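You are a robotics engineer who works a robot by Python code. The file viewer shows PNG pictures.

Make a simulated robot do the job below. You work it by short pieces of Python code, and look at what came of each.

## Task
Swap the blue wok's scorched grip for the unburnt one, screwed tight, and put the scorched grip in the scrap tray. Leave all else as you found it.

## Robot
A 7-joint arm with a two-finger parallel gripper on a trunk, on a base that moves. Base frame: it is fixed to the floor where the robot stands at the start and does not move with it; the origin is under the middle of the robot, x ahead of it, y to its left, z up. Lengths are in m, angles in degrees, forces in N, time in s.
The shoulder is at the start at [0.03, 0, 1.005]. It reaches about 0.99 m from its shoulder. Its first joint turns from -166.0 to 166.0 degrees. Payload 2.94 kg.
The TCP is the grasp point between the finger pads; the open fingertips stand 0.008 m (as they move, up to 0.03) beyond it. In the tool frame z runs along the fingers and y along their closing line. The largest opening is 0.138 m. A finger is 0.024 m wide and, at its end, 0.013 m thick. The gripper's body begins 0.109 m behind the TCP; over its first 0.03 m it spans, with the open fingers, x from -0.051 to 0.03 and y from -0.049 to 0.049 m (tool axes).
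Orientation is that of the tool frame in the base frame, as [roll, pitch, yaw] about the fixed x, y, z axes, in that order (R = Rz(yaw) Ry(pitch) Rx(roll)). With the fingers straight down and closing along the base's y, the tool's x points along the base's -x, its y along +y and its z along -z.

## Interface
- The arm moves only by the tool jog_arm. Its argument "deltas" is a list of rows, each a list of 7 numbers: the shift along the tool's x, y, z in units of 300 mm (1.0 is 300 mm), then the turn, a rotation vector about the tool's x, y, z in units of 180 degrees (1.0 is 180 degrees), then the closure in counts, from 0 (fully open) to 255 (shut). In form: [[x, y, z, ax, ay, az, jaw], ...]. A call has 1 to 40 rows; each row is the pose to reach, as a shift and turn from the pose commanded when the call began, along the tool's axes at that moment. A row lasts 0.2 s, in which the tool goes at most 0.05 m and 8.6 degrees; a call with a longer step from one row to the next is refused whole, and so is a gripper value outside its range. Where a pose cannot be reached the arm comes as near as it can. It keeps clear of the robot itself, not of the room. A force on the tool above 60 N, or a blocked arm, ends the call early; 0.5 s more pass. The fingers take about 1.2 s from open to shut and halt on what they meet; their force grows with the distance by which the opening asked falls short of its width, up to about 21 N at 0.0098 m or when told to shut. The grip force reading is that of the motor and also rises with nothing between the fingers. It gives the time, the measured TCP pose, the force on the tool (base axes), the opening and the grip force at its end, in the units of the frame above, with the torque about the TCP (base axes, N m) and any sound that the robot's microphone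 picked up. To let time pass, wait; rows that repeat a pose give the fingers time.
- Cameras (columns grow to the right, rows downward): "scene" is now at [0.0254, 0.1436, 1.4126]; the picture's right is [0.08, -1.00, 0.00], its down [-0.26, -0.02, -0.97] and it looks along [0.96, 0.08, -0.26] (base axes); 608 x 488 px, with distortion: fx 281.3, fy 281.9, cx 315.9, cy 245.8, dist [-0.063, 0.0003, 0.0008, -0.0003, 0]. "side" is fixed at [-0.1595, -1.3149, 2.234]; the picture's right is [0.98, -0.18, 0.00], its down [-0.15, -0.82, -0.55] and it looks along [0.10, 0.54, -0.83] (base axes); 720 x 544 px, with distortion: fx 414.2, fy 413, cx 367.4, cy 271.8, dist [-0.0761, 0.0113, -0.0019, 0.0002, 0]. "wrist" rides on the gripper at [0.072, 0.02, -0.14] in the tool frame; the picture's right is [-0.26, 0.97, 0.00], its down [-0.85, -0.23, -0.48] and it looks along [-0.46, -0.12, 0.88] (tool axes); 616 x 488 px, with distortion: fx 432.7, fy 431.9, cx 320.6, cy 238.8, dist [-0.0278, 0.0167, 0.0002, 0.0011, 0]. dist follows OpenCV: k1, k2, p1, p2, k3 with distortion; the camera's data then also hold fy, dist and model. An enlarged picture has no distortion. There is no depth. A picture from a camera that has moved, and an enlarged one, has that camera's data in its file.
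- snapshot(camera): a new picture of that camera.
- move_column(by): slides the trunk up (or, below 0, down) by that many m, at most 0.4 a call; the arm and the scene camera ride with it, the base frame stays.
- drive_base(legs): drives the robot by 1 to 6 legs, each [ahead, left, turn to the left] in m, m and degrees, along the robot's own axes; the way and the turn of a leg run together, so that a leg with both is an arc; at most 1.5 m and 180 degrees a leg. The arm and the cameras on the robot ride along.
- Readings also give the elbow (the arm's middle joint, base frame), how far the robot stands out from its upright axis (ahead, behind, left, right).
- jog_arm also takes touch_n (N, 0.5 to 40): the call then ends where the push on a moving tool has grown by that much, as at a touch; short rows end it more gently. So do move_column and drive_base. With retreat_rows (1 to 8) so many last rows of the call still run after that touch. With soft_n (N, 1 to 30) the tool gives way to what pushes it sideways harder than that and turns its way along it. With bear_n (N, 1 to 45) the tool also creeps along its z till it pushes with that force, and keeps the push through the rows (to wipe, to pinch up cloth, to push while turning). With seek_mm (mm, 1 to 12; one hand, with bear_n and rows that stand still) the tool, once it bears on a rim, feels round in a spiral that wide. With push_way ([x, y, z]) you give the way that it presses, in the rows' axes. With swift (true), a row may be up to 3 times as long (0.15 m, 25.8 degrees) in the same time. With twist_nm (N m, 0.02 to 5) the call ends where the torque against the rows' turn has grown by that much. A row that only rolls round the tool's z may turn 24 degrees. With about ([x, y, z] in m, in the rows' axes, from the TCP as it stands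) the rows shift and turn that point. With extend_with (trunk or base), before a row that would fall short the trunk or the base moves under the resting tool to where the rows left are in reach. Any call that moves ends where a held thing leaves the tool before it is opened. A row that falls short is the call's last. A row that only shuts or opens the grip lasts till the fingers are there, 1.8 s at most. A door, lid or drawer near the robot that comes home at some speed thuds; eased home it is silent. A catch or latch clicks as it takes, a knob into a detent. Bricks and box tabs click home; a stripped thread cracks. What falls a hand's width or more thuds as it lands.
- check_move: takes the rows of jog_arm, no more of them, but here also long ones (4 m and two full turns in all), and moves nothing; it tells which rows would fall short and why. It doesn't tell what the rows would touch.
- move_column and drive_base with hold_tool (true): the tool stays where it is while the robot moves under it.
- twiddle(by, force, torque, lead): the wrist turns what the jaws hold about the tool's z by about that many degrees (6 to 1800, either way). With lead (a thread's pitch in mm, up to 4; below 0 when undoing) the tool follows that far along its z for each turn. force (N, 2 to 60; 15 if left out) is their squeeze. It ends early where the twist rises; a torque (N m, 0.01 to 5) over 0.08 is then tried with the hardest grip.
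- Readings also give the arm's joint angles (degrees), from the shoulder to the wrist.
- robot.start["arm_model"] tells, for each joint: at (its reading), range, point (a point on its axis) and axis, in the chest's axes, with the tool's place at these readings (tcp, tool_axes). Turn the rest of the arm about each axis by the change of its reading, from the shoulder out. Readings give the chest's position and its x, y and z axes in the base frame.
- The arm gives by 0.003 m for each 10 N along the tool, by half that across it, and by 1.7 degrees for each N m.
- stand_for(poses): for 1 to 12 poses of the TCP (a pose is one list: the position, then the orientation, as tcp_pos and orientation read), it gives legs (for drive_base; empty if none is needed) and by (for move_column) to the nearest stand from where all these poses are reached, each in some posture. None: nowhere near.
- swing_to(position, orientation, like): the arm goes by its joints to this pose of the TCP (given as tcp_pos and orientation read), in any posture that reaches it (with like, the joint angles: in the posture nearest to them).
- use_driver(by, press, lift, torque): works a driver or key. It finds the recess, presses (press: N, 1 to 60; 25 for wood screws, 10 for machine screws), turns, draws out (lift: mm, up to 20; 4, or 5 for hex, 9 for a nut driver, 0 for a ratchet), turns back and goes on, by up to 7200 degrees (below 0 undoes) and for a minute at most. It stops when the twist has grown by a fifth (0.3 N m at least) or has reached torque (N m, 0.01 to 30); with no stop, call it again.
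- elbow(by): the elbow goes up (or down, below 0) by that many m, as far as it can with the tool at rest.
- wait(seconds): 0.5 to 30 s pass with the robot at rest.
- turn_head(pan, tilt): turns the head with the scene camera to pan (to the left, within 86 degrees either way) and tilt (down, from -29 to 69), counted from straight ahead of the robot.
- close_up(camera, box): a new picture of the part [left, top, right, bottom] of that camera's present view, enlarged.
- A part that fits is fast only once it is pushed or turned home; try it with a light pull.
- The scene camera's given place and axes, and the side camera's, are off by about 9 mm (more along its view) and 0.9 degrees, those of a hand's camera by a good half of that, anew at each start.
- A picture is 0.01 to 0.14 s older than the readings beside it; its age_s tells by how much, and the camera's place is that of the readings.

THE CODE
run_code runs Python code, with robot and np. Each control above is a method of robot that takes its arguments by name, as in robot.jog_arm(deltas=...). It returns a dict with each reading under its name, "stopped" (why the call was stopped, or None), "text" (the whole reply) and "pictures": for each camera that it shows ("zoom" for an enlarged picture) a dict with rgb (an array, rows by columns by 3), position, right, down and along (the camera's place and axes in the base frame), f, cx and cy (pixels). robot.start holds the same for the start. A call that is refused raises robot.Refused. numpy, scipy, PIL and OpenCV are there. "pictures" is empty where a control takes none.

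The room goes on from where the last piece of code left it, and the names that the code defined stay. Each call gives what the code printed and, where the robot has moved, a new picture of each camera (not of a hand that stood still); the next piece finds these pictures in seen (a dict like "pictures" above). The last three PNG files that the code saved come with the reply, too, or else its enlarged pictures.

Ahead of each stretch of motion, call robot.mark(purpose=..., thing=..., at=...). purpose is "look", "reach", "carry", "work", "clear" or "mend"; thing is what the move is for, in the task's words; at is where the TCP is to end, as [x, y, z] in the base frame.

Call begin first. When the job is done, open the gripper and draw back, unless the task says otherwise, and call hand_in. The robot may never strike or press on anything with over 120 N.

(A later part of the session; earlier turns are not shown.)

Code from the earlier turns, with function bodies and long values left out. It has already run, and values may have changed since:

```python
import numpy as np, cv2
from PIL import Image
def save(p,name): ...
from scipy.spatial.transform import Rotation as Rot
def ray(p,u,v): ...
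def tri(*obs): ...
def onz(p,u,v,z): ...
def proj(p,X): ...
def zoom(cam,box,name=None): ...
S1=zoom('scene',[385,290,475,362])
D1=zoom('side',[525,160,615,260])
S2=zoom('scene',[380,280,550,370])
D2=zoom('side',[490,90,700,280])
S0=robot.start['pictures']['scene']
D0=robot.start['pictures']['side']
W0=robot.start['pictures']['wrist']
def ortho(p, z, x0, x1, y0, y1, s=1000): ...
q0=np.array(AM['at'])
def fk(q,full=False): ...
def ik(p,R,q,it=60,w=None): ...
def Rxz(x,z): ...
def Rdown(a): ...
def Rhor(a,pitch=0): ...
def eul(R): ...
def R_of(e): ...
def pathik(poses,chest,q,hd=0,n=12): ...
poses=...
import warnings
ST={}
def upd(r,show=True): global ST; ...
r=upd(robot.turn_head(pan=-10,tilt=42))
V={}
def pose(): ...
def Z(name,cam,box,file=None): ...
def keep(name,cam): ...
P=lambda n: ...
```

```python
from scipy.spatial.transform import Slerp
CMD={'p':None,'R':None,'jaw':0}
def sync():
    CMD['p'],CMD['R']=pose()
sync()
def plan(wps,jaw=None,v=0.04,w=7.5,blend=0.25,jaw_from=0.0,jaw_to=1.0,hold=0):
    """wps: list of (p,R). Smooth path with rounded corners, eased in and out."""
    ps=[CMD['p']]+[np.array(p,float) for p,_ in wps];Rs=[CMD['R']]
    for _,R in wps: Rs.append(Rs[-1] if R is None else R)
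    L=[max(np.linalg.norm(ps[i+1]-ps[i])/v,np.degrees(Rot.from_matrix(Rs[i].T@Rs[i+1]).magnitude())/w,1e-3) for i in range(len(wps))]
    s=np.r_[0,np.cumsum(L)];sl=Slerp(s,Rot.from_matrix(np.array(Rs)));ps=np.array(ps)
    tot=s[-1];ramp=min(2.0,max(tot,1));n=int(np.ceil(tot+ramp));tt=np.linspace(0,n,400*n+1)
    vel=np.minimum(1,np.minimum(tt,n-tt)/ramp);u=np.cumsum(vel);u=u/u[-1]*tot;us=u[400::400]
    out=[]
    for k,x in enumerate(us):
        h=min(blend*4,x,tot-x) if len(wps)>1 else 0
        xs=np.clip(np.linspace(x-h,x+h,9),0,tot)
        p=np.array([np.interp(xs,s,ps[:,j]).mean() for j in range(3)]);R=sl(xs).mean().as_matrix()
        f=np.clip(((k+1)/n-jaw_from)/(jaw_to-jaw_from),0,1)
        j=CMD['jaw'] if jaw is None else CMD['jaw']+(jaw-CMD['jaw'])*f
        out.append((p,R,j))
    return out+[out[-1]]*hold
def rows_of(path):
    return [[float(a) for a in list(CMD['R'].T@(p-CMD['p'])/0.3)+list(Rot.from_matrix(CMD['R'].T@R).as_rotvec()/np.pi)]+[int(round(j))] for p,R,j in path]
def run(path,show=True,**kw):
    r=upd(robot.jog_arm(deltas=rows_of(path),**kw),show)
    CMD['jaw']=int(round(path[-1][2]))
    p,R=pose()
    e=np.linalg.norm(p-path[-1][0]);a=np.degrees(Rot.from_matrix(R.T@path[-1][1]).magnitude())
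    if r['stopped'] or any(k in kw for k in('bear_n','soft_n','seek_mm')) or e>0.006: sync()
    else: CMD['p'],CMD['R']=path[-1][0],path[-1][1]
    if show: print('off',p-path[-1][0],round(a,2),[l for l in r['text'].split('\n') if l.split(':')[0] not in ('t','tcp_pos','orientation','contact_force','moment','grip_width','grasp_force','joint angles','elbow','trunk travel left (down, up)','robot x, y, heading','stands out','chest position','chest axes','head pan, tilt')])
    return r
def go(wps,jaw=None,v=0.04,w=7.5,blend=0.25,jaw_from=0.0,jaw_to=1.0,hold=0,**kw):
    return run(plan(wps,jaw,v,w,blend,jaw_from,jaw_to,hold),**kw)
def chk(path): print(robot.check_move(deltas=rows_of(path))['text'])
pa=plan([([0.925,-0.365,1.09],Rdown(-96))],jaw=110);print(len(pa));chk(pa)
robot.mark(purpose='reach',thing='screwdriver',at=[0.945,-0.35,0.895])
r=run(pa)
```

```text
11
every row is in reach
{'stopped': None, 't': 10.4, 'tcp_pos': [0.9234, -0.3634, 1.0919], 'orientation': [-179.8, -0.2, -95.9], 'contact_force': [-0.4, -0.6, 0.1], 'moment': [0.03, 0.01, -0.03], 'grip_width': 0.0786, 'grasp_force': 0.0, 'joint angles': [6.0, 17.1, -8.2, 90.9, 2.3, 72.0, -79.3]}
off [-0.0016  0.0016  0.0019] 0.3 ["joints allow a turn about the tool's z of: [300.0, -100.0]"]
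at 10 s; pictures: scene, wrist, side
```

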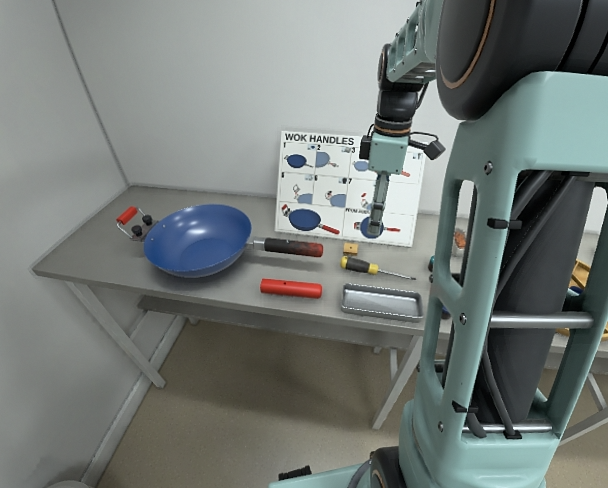

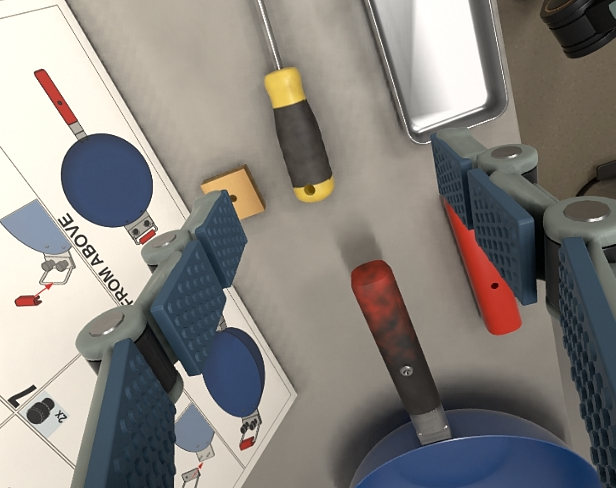

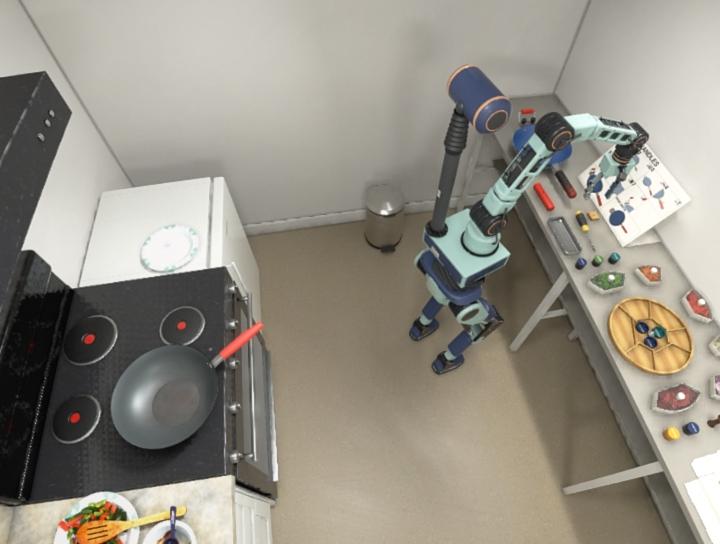

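```python
sync()
keep('w2','wrist');keep('s2','scene')
Z('w2a','wrist',[190,50,390,220],'a.png')
Z('w2b','wrist',[340,250,540,450],'b.png')
Z('s2a','scene',[340,150,440,250],'c.png')
print(ST['text'])
```

```text
t: 10.4
tcp_pos: [0.9234, -0.3634, 1.0919]
orientation: [-179.8, -0.2, -95.9]
contact_force: [-0.4, -0.6, 0.1]
moment: [0.03, 0.01, -0.03]
grip_width: 0.0786
grasp_force: 0.0
joint angles: [6.0, 17.1, -8.2, 90.9, 2.3, 72.0, -79.3]
elbow: [0.5809, -0.3933, 1.4377]
joints allow a turn about the tool's z of: [300.0, -100.0]
trunk travel left (down, up): [-0.325, 0.129]
robot x, y, heading: [0.4165, -0.4299, 19.4]
stands out: [0.559, 0.283, 0.283, 0.283]
chest position: [0.4176, -0.4294, 1.1038]
chest axes: [[0.9438, 0.3305, 0.0], [-0.3305, 0.9438, 0.0], [0.0, 0.0001, 1.0]]
head pan, tilt: [-10.0, 42.0]
at 10 s; pictures: a.png, b.png, c.png
```

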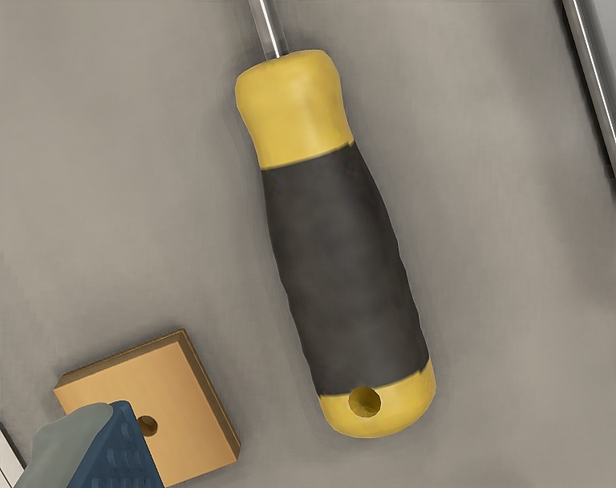

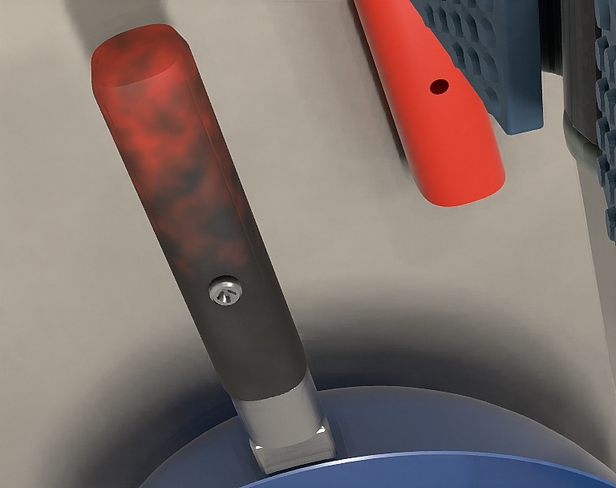

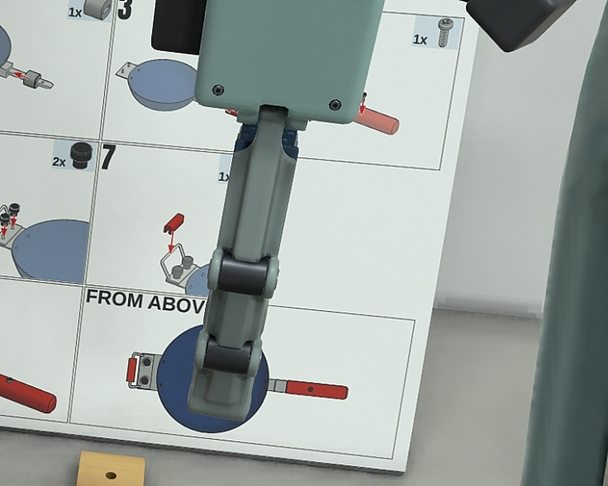

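```python
Z('w2L','wrist',[130,175,290,385],'a.png')
Z('w2R','wrist',[410,115,570,325],'b.png')
Z('w2c','wrist',[0,50,310,420],'c.png')
```

```text
at 10 s; pictures: a.png, b.png, c.png
```

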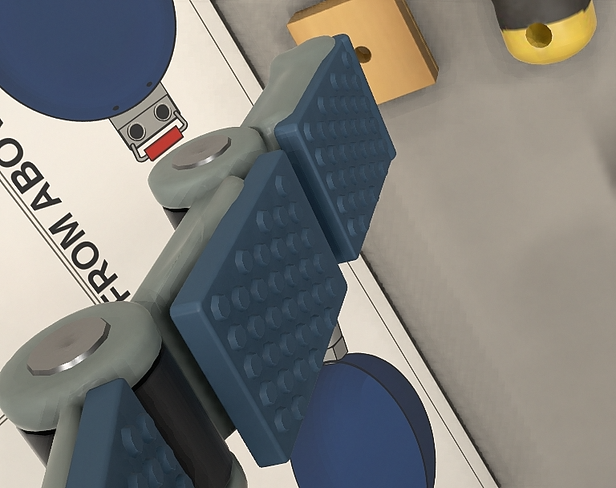

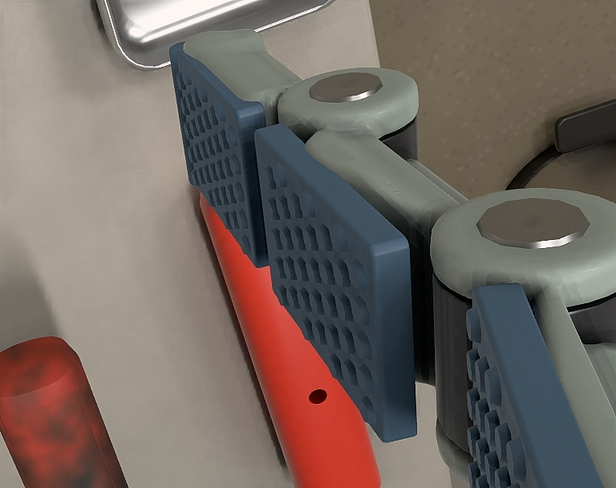

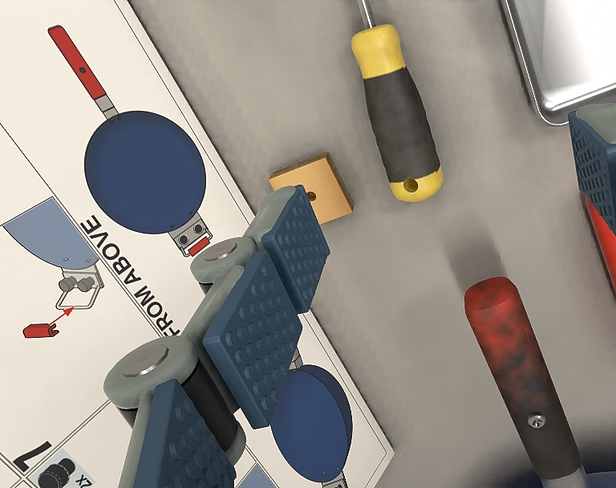

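```python
from scipy.optimize import least_squares
V['W0']=(W0,'wrist',(np.array(robot.start['tcp_pos']),R_of(robot.start['orientation'])))
V['S0']=(S0,'scene',None);V['D0']=(D0,'side',None)
OBS={
'screw':[('S1',253,112),('D1',335,106),('s1a',292,120),('w2b',226,293)],
'newhole':[('S1',325,309),('D1',209,180),('s1a',276,362),('w2b',439,87),('W0',498,438)],
'blockhole':[('S1',483,174),('D1',488,302),('s1b',130,69),('w1a',420,373),('w2a',147,426),('s2a',111,475)],
'drvhole':[('S1',520,201),('D1',421,290),('s1b',107,124),('w1a',503,258),('w2a',364,402)],
'tip':[('S2',481,260),('D1',491,500),('s1b',483,238),('w1a',45,158)],
'cardR':[('S2',407,198),('D2',424,453),('s1b',459,66),('w1a',6,427),('s2a',405,472)],
'cardL':[('s1a',219,66),('D1',399,97),('w2c',394,453)],
'b1':[('s1b',168,49),('w1a',365,409),('w2a',54,389),('D1',523,317)],
'b2':[('s1b',165,96),('w1a',388,331),('w2a',178,342)],
'b3':[('s1b',90,89),('w1a',476,336),('w2a',237,461)],
'b4':[('s1b',96,42),('w1a',451,413)],
'cardscrew':[('s2a',310,389),('w2c',81,66),('D1',661,378),('S2',341,156)],
'soy':[('S2',562,250),('D2',354,487),('w1',342,158),('s1',442,281)],
'knob':[('w1',253,149),('s1',487.5,283.5)],
'corner':[('S0',195,346),('D0',477,101),('s1',33,269)],
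}
# fingers: (view, side, xsign, feature, u, v)
FING=[('w2L',-1,1,'t',346,35),('w2L',-1,-1,'t',396,155),('w2L',-1,1,'r',297,128),('w2L',-1,-1,'r',357,260),('w2L',-1,1,'m',196,313),('w2L',-1,-1,'m',288,463),('w2L',-1,1,'p1',202,153),('w2L',-1,1,'p2',68,344),
('w2R',1,1,'t',171,47),('w2R',1,-1,'t',190,183),('w2R',1,1,'r',239,112),('w2R',1,-1,'r',256,266),('w2R',1,1,'m',375,250),('w2R',1,-1,'m',384,441),('w2R',1,1,'p1',345,87),('w2R',1,1,'p2',532,222)]
FW={'t':0.0786/2,'r':0.0786/2}
CAL={c:np.zeros(6) for c in('scene','side','wrist')}
def corr(p,c):
    A=np.c_[p['right'],p['down'],p['along']];U,_,Vt=np.linalg.svd(A);A=U@Vt
    q=dict(p);q['position']=np.array(p['position'])+A@c[:3];B=A@Rot.from_rotvec(c[3:]).as_matrix()
    q['right'],q['down'],q['along']=B.T;return q
def C(n): return corr(V[n][0],CAL[V[n][1]])
PTS={}
def ba(verbose=True):
    names=list(OBS);fn=sorted({f[3] for f in FING});cams=['scene','side','wrist']
    X0=[PTS.get(n,None) if n in PTS else tri(*[(C(v),a,b) for v,a,b in OBS[n]])[0] for n in names]
    F0=[[0.012,0.04,-0.02] for f in fn]
    x0=np.r_[np.concatenate([CAL[c] for c in cams]),np.ravel(X0),np.ravel(F0)]
    def res(x,lab=None):
        cal={c:x[6*i:6*i+6] for i,c in enumerate(cams)};X=x[18:18+3*len(names)].reshape(-1,3);F=x[18+3*len(names):].reshape(-1,3)
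        cc={};out=[]
        def cam(v):
            if v not in cc: cc[v]=corr(V[v][0],cal[V[v][1]])
            return cc[v]
        for i,n in enumerate(names):
            for v,a,b in OBS[n]:
                p=cam(v);d=np.linalg.norm(X[i]-p['position']);sg=np.hypot(1.2,p['f']*(0.0004/d+(0.0012 if v in('S1','S2','S0','W0') else 0.0004)))
                e=(proj(p,X[i])-[a,b]);out+=list(e/sg)
                if lab is not None: lab.append((n,v,np.round(e*d/p['f']*1000,1)))
        for v,sy,sx,f,a,b in FING:
            t,R=V[v][2];Xf=t+R@(F[fn.index(f)]*[sx,sy,1]);p=cam(v);e=proj(p,Xf)-[a,b];out+=list(e/3)
            if lab is not None: lab.append((f,v,np.round(e,1)))
        for f,y in FW.items(): out.append((F[fn.index(f)][1]-y)/0.0007)
        for c in cams:
            k=0.55 if c=='wrist' else 1
            out+=list(cal[c][:3]/(k*np.array([0.006,0.006,0.009])))+list(cal[c][3:]/(k*np.radians(0.7)))
        return np.array(out)
    s=least_squares(res,x0,loss='soft_l1',x_scale=0.01);x=s.x
    cov=np.linalg.pinv(s.jac.T@s.jac);sd=np.sqrt(np.diag(cov))
    for i,c in enumerate(cams):
        CAL[c]=x[6*i:6*i+6];print(c,CAL[c][:3]*1000,np.degrees(CAL[c][3:]),'sd',sd[6*i:6*i+3]*1000)
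    for i,n in enumerate(names):
        PTS[n]=x[18+3*i:21+3*i];print(n,PTS[n],sd[18+3*i:21+3*i]*1000)
    print(dict(zip(fn,x[18+3*len(names):].reshape(-1,3))))
    lab=[];res(x,lab)
    if verbose: print([(a,b,list(map(float,c))) for a,b,c in lab if np.abs(c).max()>1.2])
ba()
```

```text
scene [-3.0419  5.166  28.8031] [ 0.611   0.6553 -0.4411] sd [2.6151 3.6307 3.8683]
side [ 1.0385 -2.6051  5.4685] [ 0.038   0.0083 -0.1561] sd [5.6442 6.0815 8.3369]
wrist [-4.8432  8.7329  8.1064] [-0.1682  0.2657  0.5531] sd [0.2814 2.9248 4.9017]
screw [ 0.9348 -0.1562  0.9743] [0.7867 1.4311 5.8376]
newhole [ 0.8418 -0.1682  0.9189] [0.7091 1.2679 5.8099]
blockhole [ 1.0229 -0.3186  0.8993] [1.1992 1.1459 6.4888]
drvhole [ 0.9585 -0.3092  0.9173] [0.8268 1.1305 6.1455]
tip [ 0.9363 -0.4981  0.8917] [1.2738 0.9752 6.2399]
cardR [ 1.0665 -0.4985  0.8917] [1.9608 1.1077 6.7454]
cardL [ 1.0672 -0.0787  0.8913] [2.07   2.4079 6.9597]
b1 [ 1.0426 -0.3384  0.8994] [1.4919 1.2079 6.7174]
b2 [ 1.0031 -0.3384  0.8998] [1.1917 1.1489 6.5531]
b3 [ 1.0037 -0.2984  0.8983] [1.1881 1.2798 6.5748]
b4 [ 1.0429 -0.2984  0.8984] [1.8412 1.4716 6.7531]
cardscrew [ 1.0905 -0.4353  0.929 ] [2.4641 1.3104 6.9395]
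soy [ 0.9127 -0.5537  0.9197] [1.7902 1.2851 6.3465]
knob [ 0.9023 -0.6541  0.9417] [2.7621 1.9333 7.9385]
corner [0.7954 0.5837 0.8754] [6.651  6.9668 7.3936]
{'m': array([ 0.0113,  0.0411, -0.0553]), 'p1': array([ 0.0126,  0.0522, -0.0194]), 'p2': array([ 0.0131,  0.0528, -0.0593]), 'r': array([ 0.0113,  0.04  , -0.0159]), 't': array([0.0117, 0.0389, 0.0157])}
[('newhole', 'W0', [1.7, -0.7]), ('drvhole', 'D1', [-2.4, -0.9]), ('cardscrew', 'w2c', [-0.2, 1.5]), ('cardscrew', 'S2', [5.7, 1.2]), ('soy', 'D2', [2.1, -0.7]), ('soy', 's1', [0.9, 1.4]), ('corner', 'S0', [-1.2, -3.8]), ('corner', 'D0', [-0.1, 5.0]), ('corner', 's1', [0.2, 1.6]), ('r', 'w2L', [-0.8, -1.3]), ('m', 'w2L', [2.2, -5.0]), ('m', 'w2L', [-2.0, -0.0]), ('r', 'w2R', [-1.7, 2.1]), ('r', 'w2R', [0.7, 1.4]), ('m', 'w2R', [-0.4, 1.6]), ('m', 'w2R', [2.3, 0.9])]
at 10 s; pictures: none, as the robot has not moved
```

```python
def crop(n,box,k,file,marks=()):
    p=V[n][0] if isinstance(n,str) else n
    im=Image.fromarray(p['rgb']).crop(box).resize(((box[2]-box[0])*k,(box[3]-box[1])*k),Image.BICUBIC);a=np.array(im)
    for u,v in marks: cv2.drawMarker(a,(int((u-box[0]+.5)*k),int((v-box[1]+.5)*k)),(0,255,0),cv2.MARKER_CROSS,11,1)
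    Image.fromarray(a).save(file)
t,R=V['w1'][2]
m=[proj(C('w1'),t+R@np.array([sx*0.0117,sy*0.0688,z])) for sx in(1,-1) for sy in (1,-1) for z in (0.008,0.008-0.0316)]
print(m)
crop('w1',[60,210,200,360],5,'a.png',m);crop('w1',[516,100,616,250],5,'b.png',m)
```

```text
[array([522.1533, 120.9712]), array([570.8019, 148.8722]), array([146.3632, 220.0875]), array([111.2983, 265.0741]), array([525.4665, 183.8897]), array([570.601 , 223.0883]), array([172.7796, 270.7992]), array([145.4571, 322.0979])]
at 10 s; pictures: a.png, b.png
```

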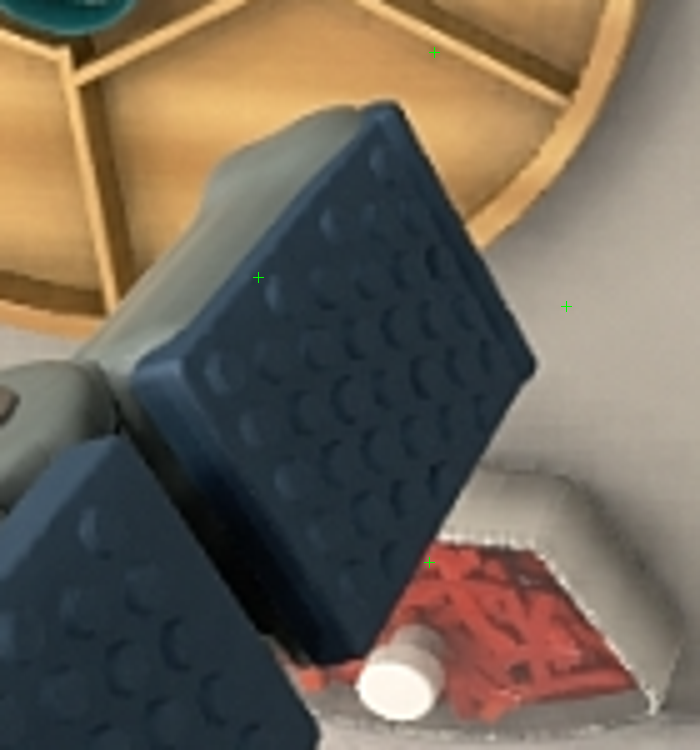

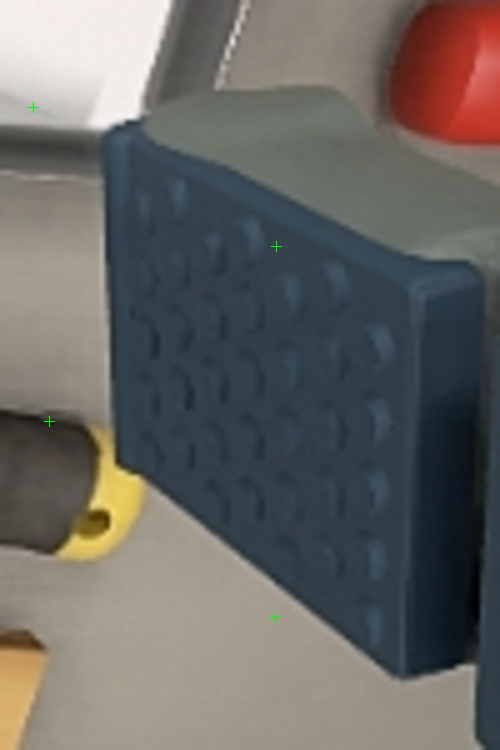

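```python
FING+=[('w1',-1,1,'to',138.9,229.9),('w1',-1,-1,'to',166.9,283.1),('w1',-1,1,'ro',95.9,281.5),('w1',-1,-1,'ro',132.5,340.5),('w1',1,1,'to',536.3,126.5),('w1',1,-1,'to',538.9,192.1),('w1',1,1,'ro',598.3,156.9),('w1',1,-1,'ro',595.9,235.1)]
FW.update({'to':0.0691,'ro':0.0695})
OBS['cardscrew']=OBS['cardscrew'][:3]
ba()
for v in ['w1','w2']:
    t,R=V[v][2];p=V[v][0];print(R.T@(p['position']-t),R.T@(C(v)['position']-t))
```

```text
scene [-2.5648  4.9994 28.4861] [ 0.5797  0.589  -0.4421] sd [2.5933 3.587  3.8563]
side [ 1.1599 -2.4555  4.7089] [ 0.0375 -0.0126 -0.1585] sd [5.6702 6.0119 8.0784]
wrist [-4.9294  9.2303  8.412 ] [-0.1117  0.2896  0.55  ] sd [0.2711 2.7401 4.9123]
screw [ 0.9349 -0.1557  0.9739] [0.7789 1.2744 5.8685]
newhole [ 0.8418 -0.1678  0.9185] [0.6866 1.141  5.8376]
blockhole [ 1.0231 -0.3181  0.8986] [1.2004 0.9401 6.5314]
drvhole [ 0.9586 -0.3088  0.9168] [0.8291 0.9412 6.1895]
tip [ 0.9365 -0.4979  0.8911] [1.262  0.8322 6.2878]
cardR [ 1.0668 -0.4982  0.8909] [1.9526 0.9401 6.797 ]
cardL [ 1.0674 -0.078   0.8905] [2.0587 2.3116 6.9819]
b1 [ 1.0428 -0.338   0.8987] [1.495  1.0034 6.7584]
b2 [ 1.0033 -0.338   0.8992] [1.1939 0.9508 6.5956]
b3 [ 1.0038 -0.298   0.8977] [1.191  1.1001 6.6176]
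b4 [ 1.0431 -0.2979  0.8977] [1.8453 1.3145 6.7942]
cardscrew [ 1.0899 -0.4354  0.9292] [2.3829 1.0701 6.9901]
soy [ 0.9131 -0.5535  0.9191] [1.7483 1.2079 6.4093]
knob [ 0.9026 -0.654   0.9412] [2.7271 1.903  7.9647]
corner [0.7943 0.5841 0.8757] [6.6138 6.9883 7.4562]
{'m': array([ 0.0112,  0.0407, -0.0558]), 'p1': array([ 0.0128,  0.0515, -0.0209]), 'p2': array([ 0.0133,  0.052 , -0.0604]), 'r': array([ 0.0113,  0.0397, -0.0167]), 'ro': array([ 0.0116,  0.07  , -0.0331]), 't': array([0.0116, 0.0387, 0.0147]), 'to': array([ 0.0117,  0.069 , -0.0009])}
[('newhole', 'W0', [2.0, -0.8]), ('drvhole', 'D1', [-2.4, -0.9]), ('cardscrew', 's2a', [1.4, 0.5]), ('soy', 'D2', [2.3, -0.7]), ('corner', 'S0', [-1.3, -4.2]), ('corner', 'D0', [-0.6, 4.6]), ('corner', 's1', [0.4, 1.7]), ('r', 'w2L', [-0.3, -1.4]), ('m', 'w2L', [3.3, -5.2]), ('t', 'w2R', [1.5, -0.3]), ('r', 'w2R', [-1.1, 2.0]), ('m', 'w2R', [0.1, 1.6]), ('m', 'w2R', [2.8, 0.8]), ('to', 'w1', [-2.1, 0.4]), ('to', 'w1', [-1.8, -0.2]), ('ro', 'w1', [-2.0, 0.9]), ('to', 'w1', [-1.3, 0.1]), ('ro', 'w1', [-2.6, 0.5]), ('ro', 'w1', [-2.7, 0.6])]
[ 0.073   0.0193 -0.14  ] [ 0.0626  0.0114 -0.137 ]
[ 0.0718  0.0185 -0.1396] [ 0.0614  0.0106 -0.1366]
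at 10 s; pictures: none, as the robot has not moved
```

```python
FZ={'to':0.008}
CAL={c:np.r_[CAL[c][:6],0.0] for c in CAL}
def corr(p,c):
    A=np.c_[p['right'],p['down'],p['along']];U,_,Vt=np.linalg.svd(A);A=U@Vt
    q=dict(p);q['position']=np.array(p['position'])+A@c[:3];B=A@Rot.from_rotvec(c[3:6]).as_matrix()
    q['f']=p['f']*(1+c[6]);q['fy']=p.get('fy',p['f'])*(1+c[6])
    q['right'],q['down'],q['along']=B.T;return q
PZ={}  # point -> (z, sd)
def ba(verbose=True,fsd=0.005):
    names=list(OBS);fn=sorted({f[3] for f in FING});cams=['scene','side','wrist'];N=21
    X0=[PTS[n] if n in PTS else tri(*[(C(v),a,b) for v,a,b in OBS[n]])[0] for n in names]
    F0=[[0.012,0.04,-0.02] for f in fn]
    x0=np.r_[np.concatenate([CAL[c] for c in cams]),np.ravel(X0),np.ravel(F0)]
    def res(x,lab=None):
        cal={c:x[7*i:7*i+7] for i,c in enumerate(cams)};X=x[N:N+3*len(names)].reshape(-1,3);F=x[N+3*len(names):].reshape(-1,3)
        cc={};out=[]
        def cam(v):
            if v not in cc: cc[v]=corr(V[v][0],cal[V[v][1]])
            return cc[v]
        for i,n in enumerate(names):
            for v,a,b in OBS[n]:
                p=cam(v);d=np.linalg.norm(X[i]-p['position']);sg=np.hypot(1.2,p['f']*(0.0005/d+(0.0025 if v in('S1','S2','S0','W0') else 0.0008)))
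                e=(proj(p,X[i])-[a,b]);out+=list(e/sg)
                if lab is not None: lab.append((n,v,np.round(e*d/p['f']*1000,1)))
            if n in PZ: out.append((X[i][2]-PZ[n][0])/PZ[n][1])
        for v,sy,sx,f,a,b in FING:
            p0=V[v][0];A=np.c_[p0['right'],p0['down'],p0['along']];R=A@AW.T;t=p0['position']-R@PW
            Xf=t+R@(F[fn.index(f)]*[sx,sy,1]);p=cam(v);e=proj(p,Xf)-[a,b];out+=list(e/(1+p['f']/500))
            if lab is not None: lab.append((f,v,np.round(e/3,1)))
        for f,y in FW.items(): out.append((F[fn.index(f)][1]-y)/0.0007)
        for f,z in FZ.items(): out.append((F[fn.index(f)][2]-z)/0.001)
        for c in cams:
            k=0.55 if c=='wrist' else 1
            out+=list(cal[c][:3]/(k*np.array([0.008,0.008,0.02])))+list(cal[c][3:6]/(k*np.radians(0.7)))+[cal[c][6]/fsd]
        return np.array(out)
    s=least_squares(res,x0,loss='soft_l1',x_scale=0.01);x=s.x
    cov=np.linalg.pinv(s.jac.T@s.jac);sd=np.sqrt(np.diag(cov))
    for i,c in enumerate(cams):
        CAL[c]=x[7*i:7*i+7];print(c,CAL[c][:3]*1000,np.degrees(CAL[c][3:6]),CAL[c][6].round(4),'sd',sd[7*i:7*i+3]*1000)
    for i,n in enumerate(names):
        PTS[n]=x[N+3*i:N+3+3*i];print(n,PTS[n],(sd[N+3*i:N+3+3*i]*1000).round(1))
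    print(dict(zip(fn,x[N+3*len(names):].reshape(-1,3))))
    lab=[];res(x,lab)
    if verbose: print([(a,b,list(map(float,c))) for a,b,c in lab if np.abs(c).max()>1.0])
for v in ['W0','w1','w2','w2a','w2b']:
    t,R=V[v][2];p=V[v][0];print(v,R.T@(p['position']-t),(R.T@np.c_[p['right'],p['down'],p['along']]).T.ravel())
AW=np.mean([V[v][2][1].T@np.c_[V[v][0]['right'],V[v][0]['down'],V[v][0]['along']] for v in['W0','w1','w2']],0);U,_,Vt=np.linalg.svd(AW);AW=U@Vt
PW=np.array([0.072,0.0195,-0.14])
ba(fsd=0.015)
```

```text
W0 [ 0.0712  0.0184 -0.1394] [-0.2622  0.965   0.     -0.848  -0.2303 -0.4773 -0.4605 -0.1252  0.8787]
w1 [ 0.073   0.0193 -0.14  ] [-0.2594  0.9657  0.0003 -0.8488 -0.2279 -0.477  -0.4605 -0.1239  0.8789]
w2 [ 0.0718  0.0185 -0.1396] [-0.2603  0.9655  0.0003 -0.8492 -0.2289 -0.4759 -0.4594 -0.1242  0.8794]
w2a [ 0.0718  0.0185 -0.1396] [-0.2603  0.9655  0.0003 -0.8492 -0.2289 -0.4759 -0.4594 -0.1242  0.8794]
w2b [ 0.0718  0.0185 -0.1396] [-0.2603  0.9655  0.0003 -0.8492 -0.2289 -0.4759 -0.4594 -0.1242  0.8794]
scene [-2.9468  5.1869 31.8577] [ 0.1709  0.67   -0.4007] 0.0018 sd [ 3.4392  4.4741 10.1594]
side [ 1.429  -0.9501  3.3821] [ 0.0069  0.0193 -0.0231] 0.0061 sd [ 7.4089  7.29   16.4227]
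wrist [-5.8759  3.8605 16.5769] [-0.2657  0.3037  0.5807] -0.0013 sd [0.4312 0.7459 1.9707]
screw [ 0.9358 -0.1565  0.9656] [1.  1.9 3.2]
newhole [ 0.8428 -0.1684  0.9105] [0.9 1.6 3.1]
blockhole [ 1.0235 -0.3189  0.8904] [1.6 1.3 4.4]
drvhole [ 0.9591 -0.3097  0.9087] [1.1 1.3 4. ]
tip [ 0.9363 -0.4988  0.8837] [1.8 1.1 4.8]
cardR [ 1.0668 -0.4992  0.8829] [2.7 1.2 5. ]
cardL [ 1.0683 -0.0785  0.8818] [2.5 3.1 4.6]
b1 [ 1.0432 -0.3387  0.8904] [2.  1.4 4.8]
b2 [ 1.0037 -0.3388  0.8909] [1.6 1.3 4.6]
b3 [ 1.0043 -0.2988  0.8894] [1.6 1.6 4.5]
b4 [ 1.0434 -0.2988  0.8894] [2.5 1.8 4.9]
cardscrew [ 1.0899 -0.4361  0.9209] [3.2 1.1 5.3]
soy [ 0.9131 -0.5542  0.9116] [2.2 1.5 5.1]
knob [ 0.9018 -0.6545  0.9352] [3.  2.2 7.7]
corner [0.7953 0.5831 0.8686] [7.8 7.8 6.7]
{'m': array([ 0.0114,  0.0414, -0.0455]), 'p1': array([ 0.0126,  0.0527, -0.0093]), 'p2': array([ 0.0132,  0.0532, -0.0496]), 'r': array([ 0.0114,  0.0403, -0.006 ]), 'ro': array([ 0.0116,  0.0698, -0.0239]), 't': array([0.0118, 0.0391, 0.0256]), 'to': array([0.0116, 0.0686, 0.0079])}
[('newhole', 'W0', [2.3, -0.5]), ('drvhole', 'D1', [-2.3, -0.8]), ('cardR', 'S2', [1.7, -0.1]), ('soy', 'D2', [2.3, -0.5]), ('soy', 's1', [0.2, 1.4]), ('corner', 'S0', [-1.1, -3.4]), ('corner', 'D0', [-1.3, 1.8]), ('corner', 's1', [0.7, 1.4]), ('m', 'w2L', [0.7, -1.6])]
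at 10 s; pictures: none, as the robot has not moved
```

```python
def T(*o): return tri(*[(C(v),a,b) for v,a,b in o])
f=T(('w2a',307.5,156.5),('w1a',348,212.5),('s1b',226.5,178));b=T(('w2a',374.5,378),('w1a',490,237.5),('s1b',108,149.5));nk=T(('s1b',272,188),('w1a',290,201),('w2a',277,60))
print(f,b,nk,PTS['tip'])
d=PTS['tip']-b[0];d/=np.linalg.norm(d);print(d,np.degrees(np.arctan2(d[1],d[0])),np.degrees(np.arcsin(d[2])))
def width(v,a,b,X):
    p=C(v);o,d1=ray(p,*a);_,d2=ray(p,*b);return np.arccos(d1@d2)*np.linalg.norm(X-o)
print('w rear',width('w2a',(319,396),(430,360),b[0]),'front',width('w2a',(261,170),(354,143),f[0]),'mid',width('w2a',(280,280),(396,243),(b[0]+f[0])/2),'collar',width('w2a',(236,100),(339,70),(nk[0]+f[0])/2))
print('rear end',onz(C('s1b'),76,143,0.892),onz(C('w2a'),388,428,0.892))
print('edge',onz(C('s1b'),0,433,0.875),onz(C('s1b'),330,477,0.875),onz(C('w2'),500,10,0.875),onz(C('w2'),580,420,0.875),onz(C('w1'),200,18,0.875),onz(C('w1'),600,56,0.875))
Image.fromarray(ortho(C('s1'),0.875,0.7,1.15,-0.6,0.35,1200)).save('a.png')
Image.fromarray(ortho(C('w2'),0.891,0.75,1.1,-0.5,0.05,1800)).save('b.png')
```

```text
(array([ 0.9495, -0.3717,  0.8912]), [0.0007, 0.001, 0.0011]) (array([ 0.9553, -0.3108,  0.8954]), [0.001, 0.0006, 0.0013]) (array([ 0.9475, -0.3955,  0.8889]), [0.0001, 0.0009, 0.0009]) [ 0.9363 -0.4988  0.8837]
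[-0.1001 -0.993  -0.0619] -95.75733429090585 -3.548997794274566
w rear 0.032595727648084265 front 0.025125388531719525 mid 0.03273525906700864 collar 0.027256013715470543
rear end [ 0.9596 -0.2953  0.892 ] [ 0.9587 -0.2933  0.892 ]
edge [ 0.791  -0.2787  0.875 ] [ 0.7927 -0.422   0.875 ] [ 0.7877 -0.375   0.875 ] [0.7755 0.0937 0.875 ] [ 0.7782 -0.7188  0.875 ] [ 0.7867 -0.271   0.875 ]
at 10 s; pictures: a.png, b.png
```

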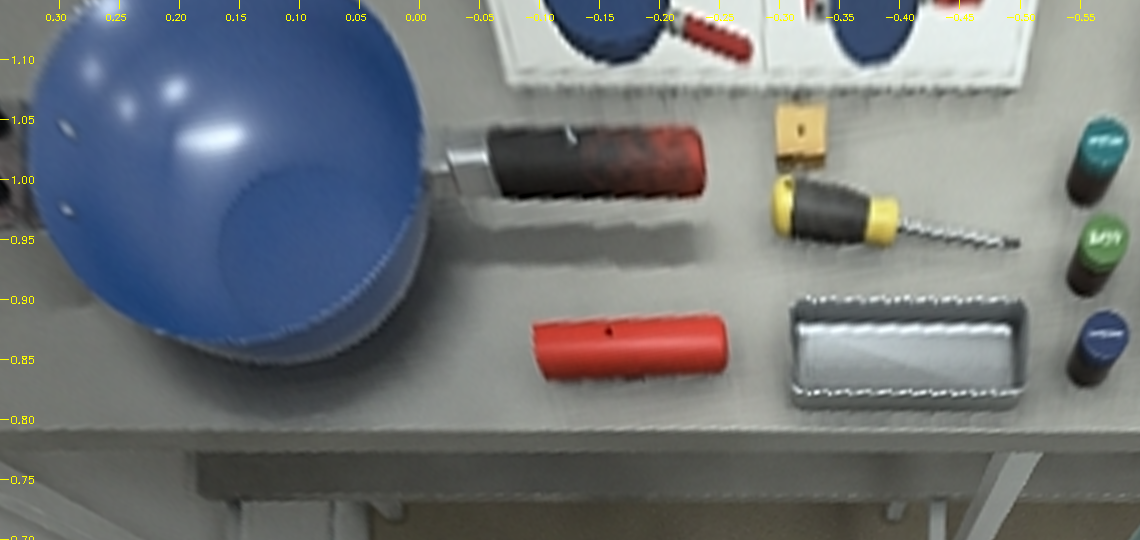

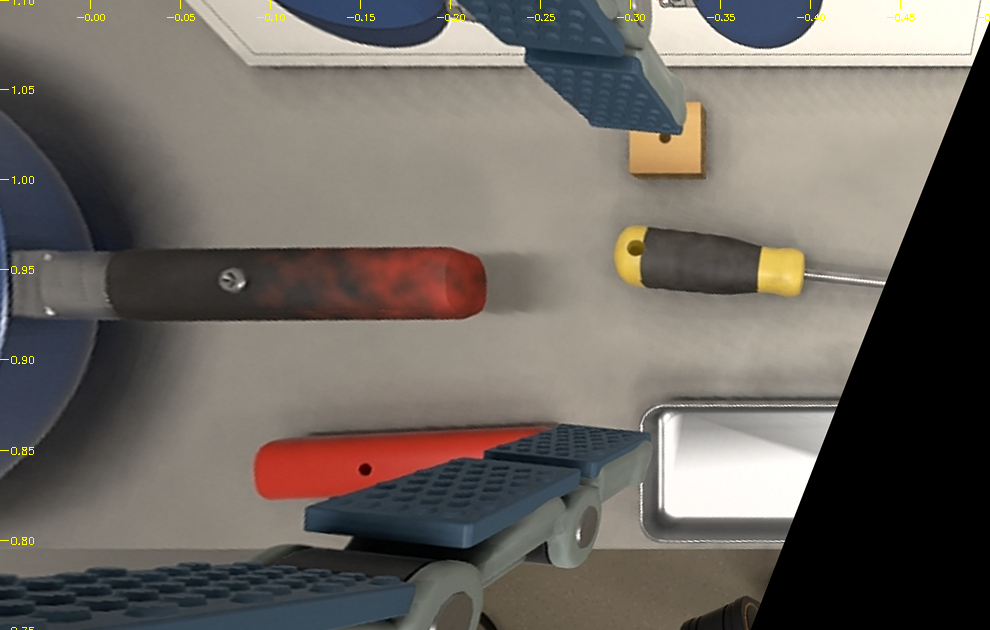

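```python
robot.mark(purpose='reach',thing='screwdriver',at=[0.953,-0.335,0.912])
r=go([([0.953,-0.335,0.985],Rdown(-95.8)),([0.953,-0.335,0.945],None)],jaw=155,jaw_to=0.7,v=0.035)
```

```text
{'stopped': None, 't': 12.2, 'tcp_pos': [0.954, -0.3354, 0.9429], 'orientation': [179.8, 0.1, -95.9], 'contact_force': [-0.2, -0.8, 0.9], 'moment': [-0.01, 0.02, -0.03], 'grip_width': 0.0541, 'grasp_force': 0.0, 'joint angles': [5.6, 31.1, -5.9, 95.4, 4.0, 53.9, -77.9]}
off [ 0.001  -0.0004 -0.0021] 0.24 ["joints allow a turn about the tool's z of: [290.0, -140.0]"]
at 12 s; pictures: scene, wrist, side
```

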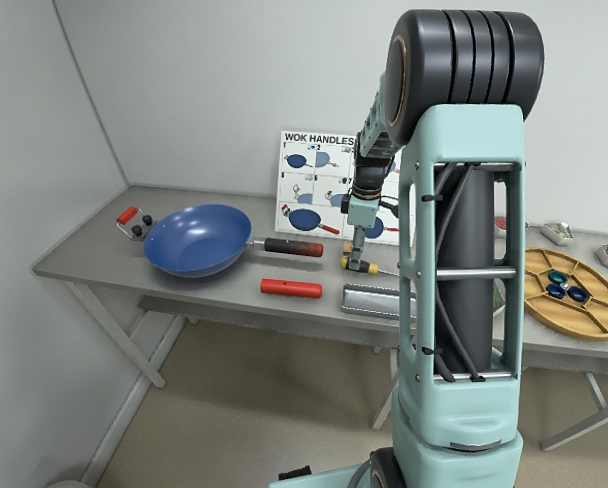

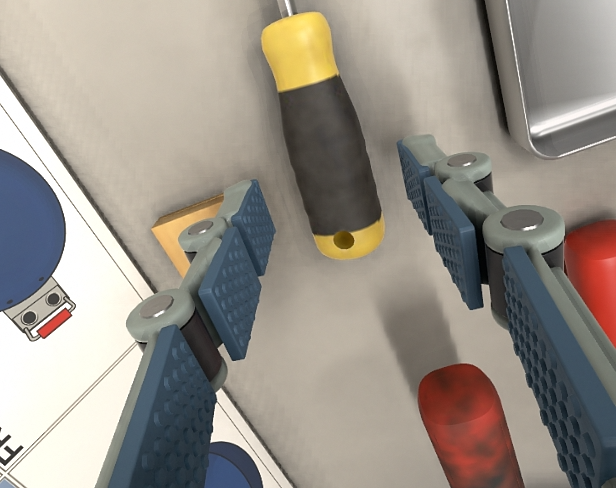

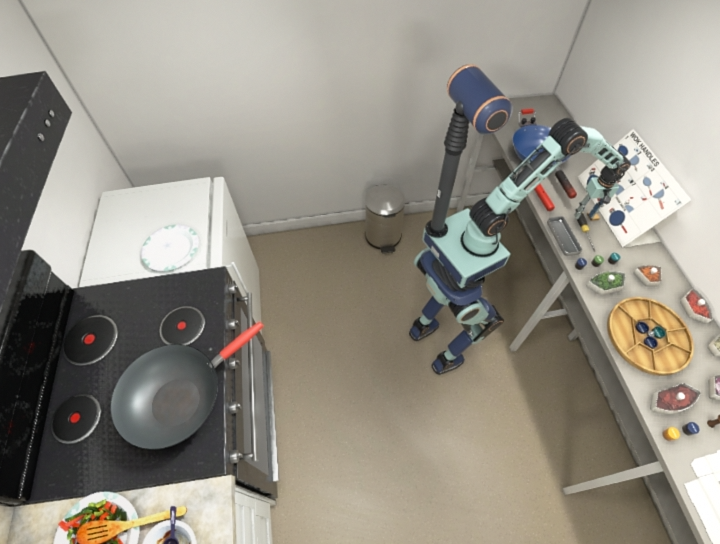

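```python
keep('w3','wrist')
Z('w3a','wrist',[140,130,440,300],'a.png')
Z('s3a','scene',[325,215,405,290],'b.png')
for n in ['drvhole','b1','b2']: print(n,proj(C('w3a'),PTS[n]))
```

```text
drvhole [417.5866 298.1025]
b1 [ 24.6018 275.8219]
b2 [178.2445 217.9523]
at 12 s; pictures: a.png, b.png
```

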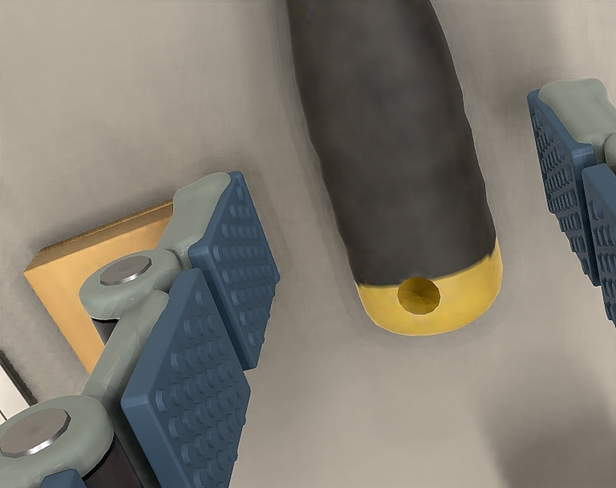

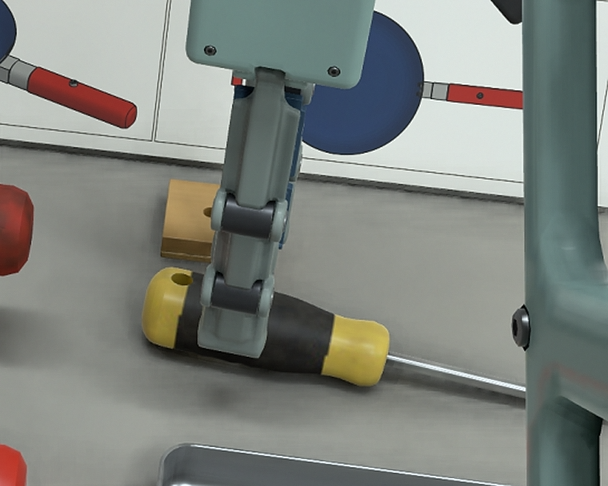

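```python
OBS['drvhole'].append(('w3a',419,296));OBS['b1'].append(('w3a',24,272))
ba(fsd=0.01,verbose=False)
t,R=pose();print('finger in scene',proj(C('s3a'),t+R@[0,0.027+0.008,0.028]))
sync()
r=go([([0.9532,-0.335,0.913],Rdown(-95.8))],v=0.012,touch_n=6)
if not r['stopped']:
    r=run([(CMD['p'],CMD['R'],255)])
DRV_HOME=pose()
```

```text
scene [-3.0117  5.6194 32.7425] [ 0.1574  0.6636 -0.3804] 0.0009 sd [3.3041 4.3696 7.8872]
side [ 1.3209 -1.1928  5.0663] [-0.0184 -0.0217 -0.0032] 0.0037 sd [ 7.3581  7.2888 14.8902]
wrist [-5.8524  4.0068 16.584 ] [-0.2079  0.2949  0.5832] -0.0003 sd [0.35   0.6662 1.7946]
screw [ 0.9358 -0.1562  0.9649] [0.9 1.7 2.5]
newhole [ 0.8427 -0.1681  0.9096] [0.8 1.4 2.4]
blockhole [ 1.0237 -0.3188  0.8893] [1.5 1.2 3.3]
drvhole [ 0.959  -0.3096  0.9079] [0.7 1.2 2.8]
tip [ 0.9364 -0.4988  0.8826] [1.7 1.  3.7]
cardR [ 1.0669 -0.4993  0.8818] [2.5 1.1 3.9]
cardL [ 1.0685 -0.0783  0.8808] [2.4 2.9 3.8]
b1 [ 1.0435 -0.3389  0.8891] [1.8 1.2 3.6]
b2 [ 1.0039 -0.3387  0.8898] [1.4 1.2 3.6]
b3 [ 1.0045 -0.2986  0.8883] [1.4 1.4 3.5]
b4 [ 1.0435 -0.2987  0.8884] [2.3 1.7 3.9]
cardscrew [ 1.0905 -0.4362  0.9196] [2.8 1.  4.2]
soy [ 0.9132 -0.5543  0.9104] [2.1 1.4 4.2]
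knob [ 0.9019 -0.6546  0.934 ] [3.  2.1 7.1]
corner [0.7951 0.5834 0.8683] [7.6 7.8 6.6]
{'m': array([ 0.0113,  0.0414, -0.0456]), 'p1': array([ 0.0126,  0.0526, -0.0093]), 'p2': array([ 0.0132,  0.0532, -0.0496]), 'r': array([ 0.0114,  0.0402, -0.006 ]), 'ro': array([ 0.0115,  0.0697, -0.0239]), 't': array([0.0118, 0.0391, 0.0256]), 'to': array([0.0116, 0.0686, 0.0079])}
finger in scene [231.302  341.9315]
{'stopped': None, 't': 13.9, 'tcp_pos': [0.9531, -0.3349, 0.915], 'orientation': [179.8, 0.1, -95.9], 'contact_force': [0.2, 0.3, -0.1], 'moment': [-0.01, 0.01, 0.03], 'grip_width': 0.0541, 'grasp_force': 0.1, 'joint angles': [5.9, 33.5, -5.6, 96.8, 4.2, 50.1, -78.1]}
off [-0.0001  0.0001  0.002 ] 0.24 ["joints allow a turn about the tool's z of: [290.0, -140.0]"]
{'stopped': None, 't': 14.7, 'tcp_pos': [0.9528, -0.3347, 0.9152], 'orientation': [-179.7, 0.4, -95.9], 'contact_force': [-0.1, -0.8, -0.4], 'moment': [0.01, 0.03, -0.02], 'grip_width': 0.0331, 'grasp_force': 20.9, 'joint angles': [5.9, 33.1, -5.5, 97.4, 4.2, 49.3, -78.0]}
off [-0.0004  0.0003  0.0022] 0.51 ['mean force: [-0.26, 0.12, 0.08]', "joints allow a turn about the tool's z of: [290.0, -140.0]"]
at 15 s; pictures: scene, wrist, side
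```

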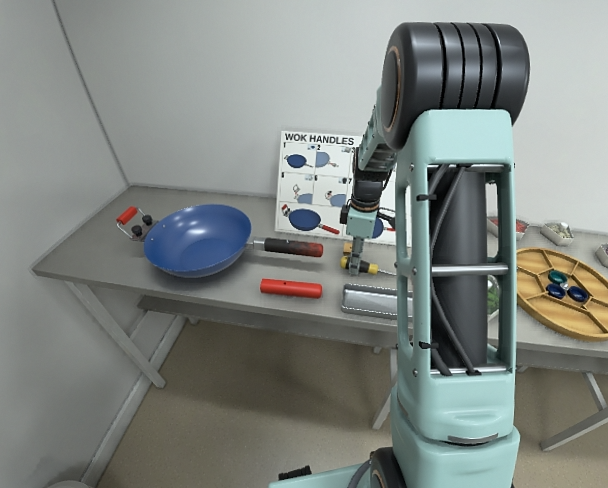

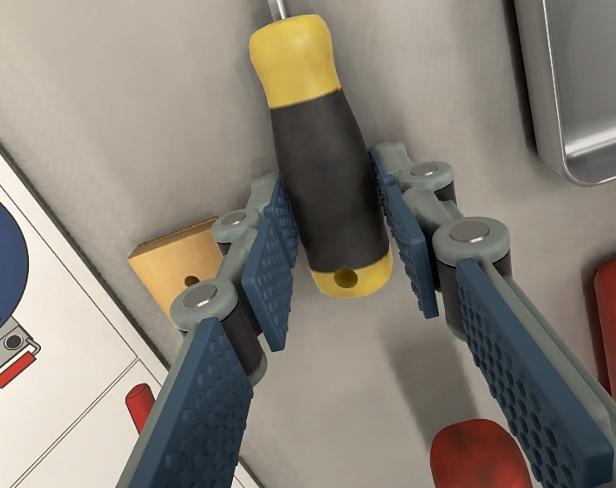

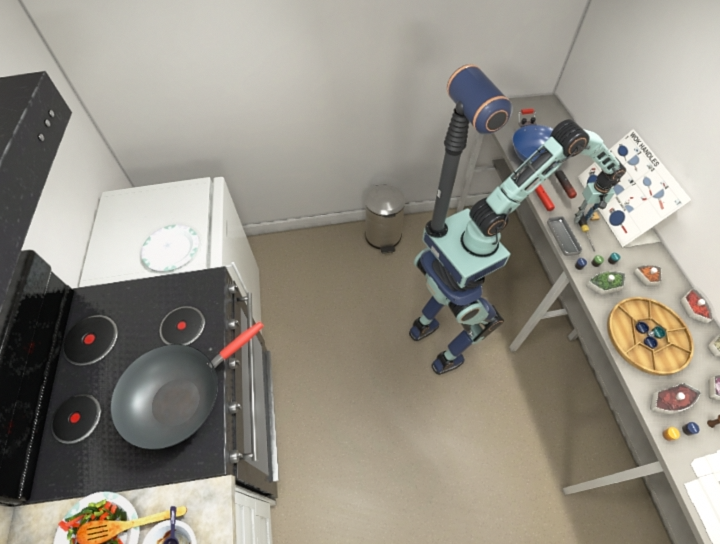

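```python
keep('w4','wrist');keep('s4','scene')
Z('s4a','scene',[130,185,290,310],'a.png')
Image.fromarray(ortho(C('s4a'),0.96,0.75,1.12,-0.2,0.28,1800)).save('b.png')
Image.fromarray(ortho(C('D2'),0.96,0.75,1.12,-0.2,0.28,1800)).save('c.png')
print('new grip mouth',T(('s1a',150,335),('w2b',470,203)),onz(C('s1a'),136,385,0.893),onz(C('w2b'),430,203,0.9),onz(C('w2b'),503,188,0.9))
```

```text
new grip mouth (array([ 0.8431, -0.1132,  0.9147]), [0.0012, 0.0012]) [ 0.8334 -0.1065  0.893 ] [ 0.8544 -0.1057  0.9   ] [ 0.8263 -0.1027  0.9   ]
at 15 s; pictures: a.png, b.png, c.png
```

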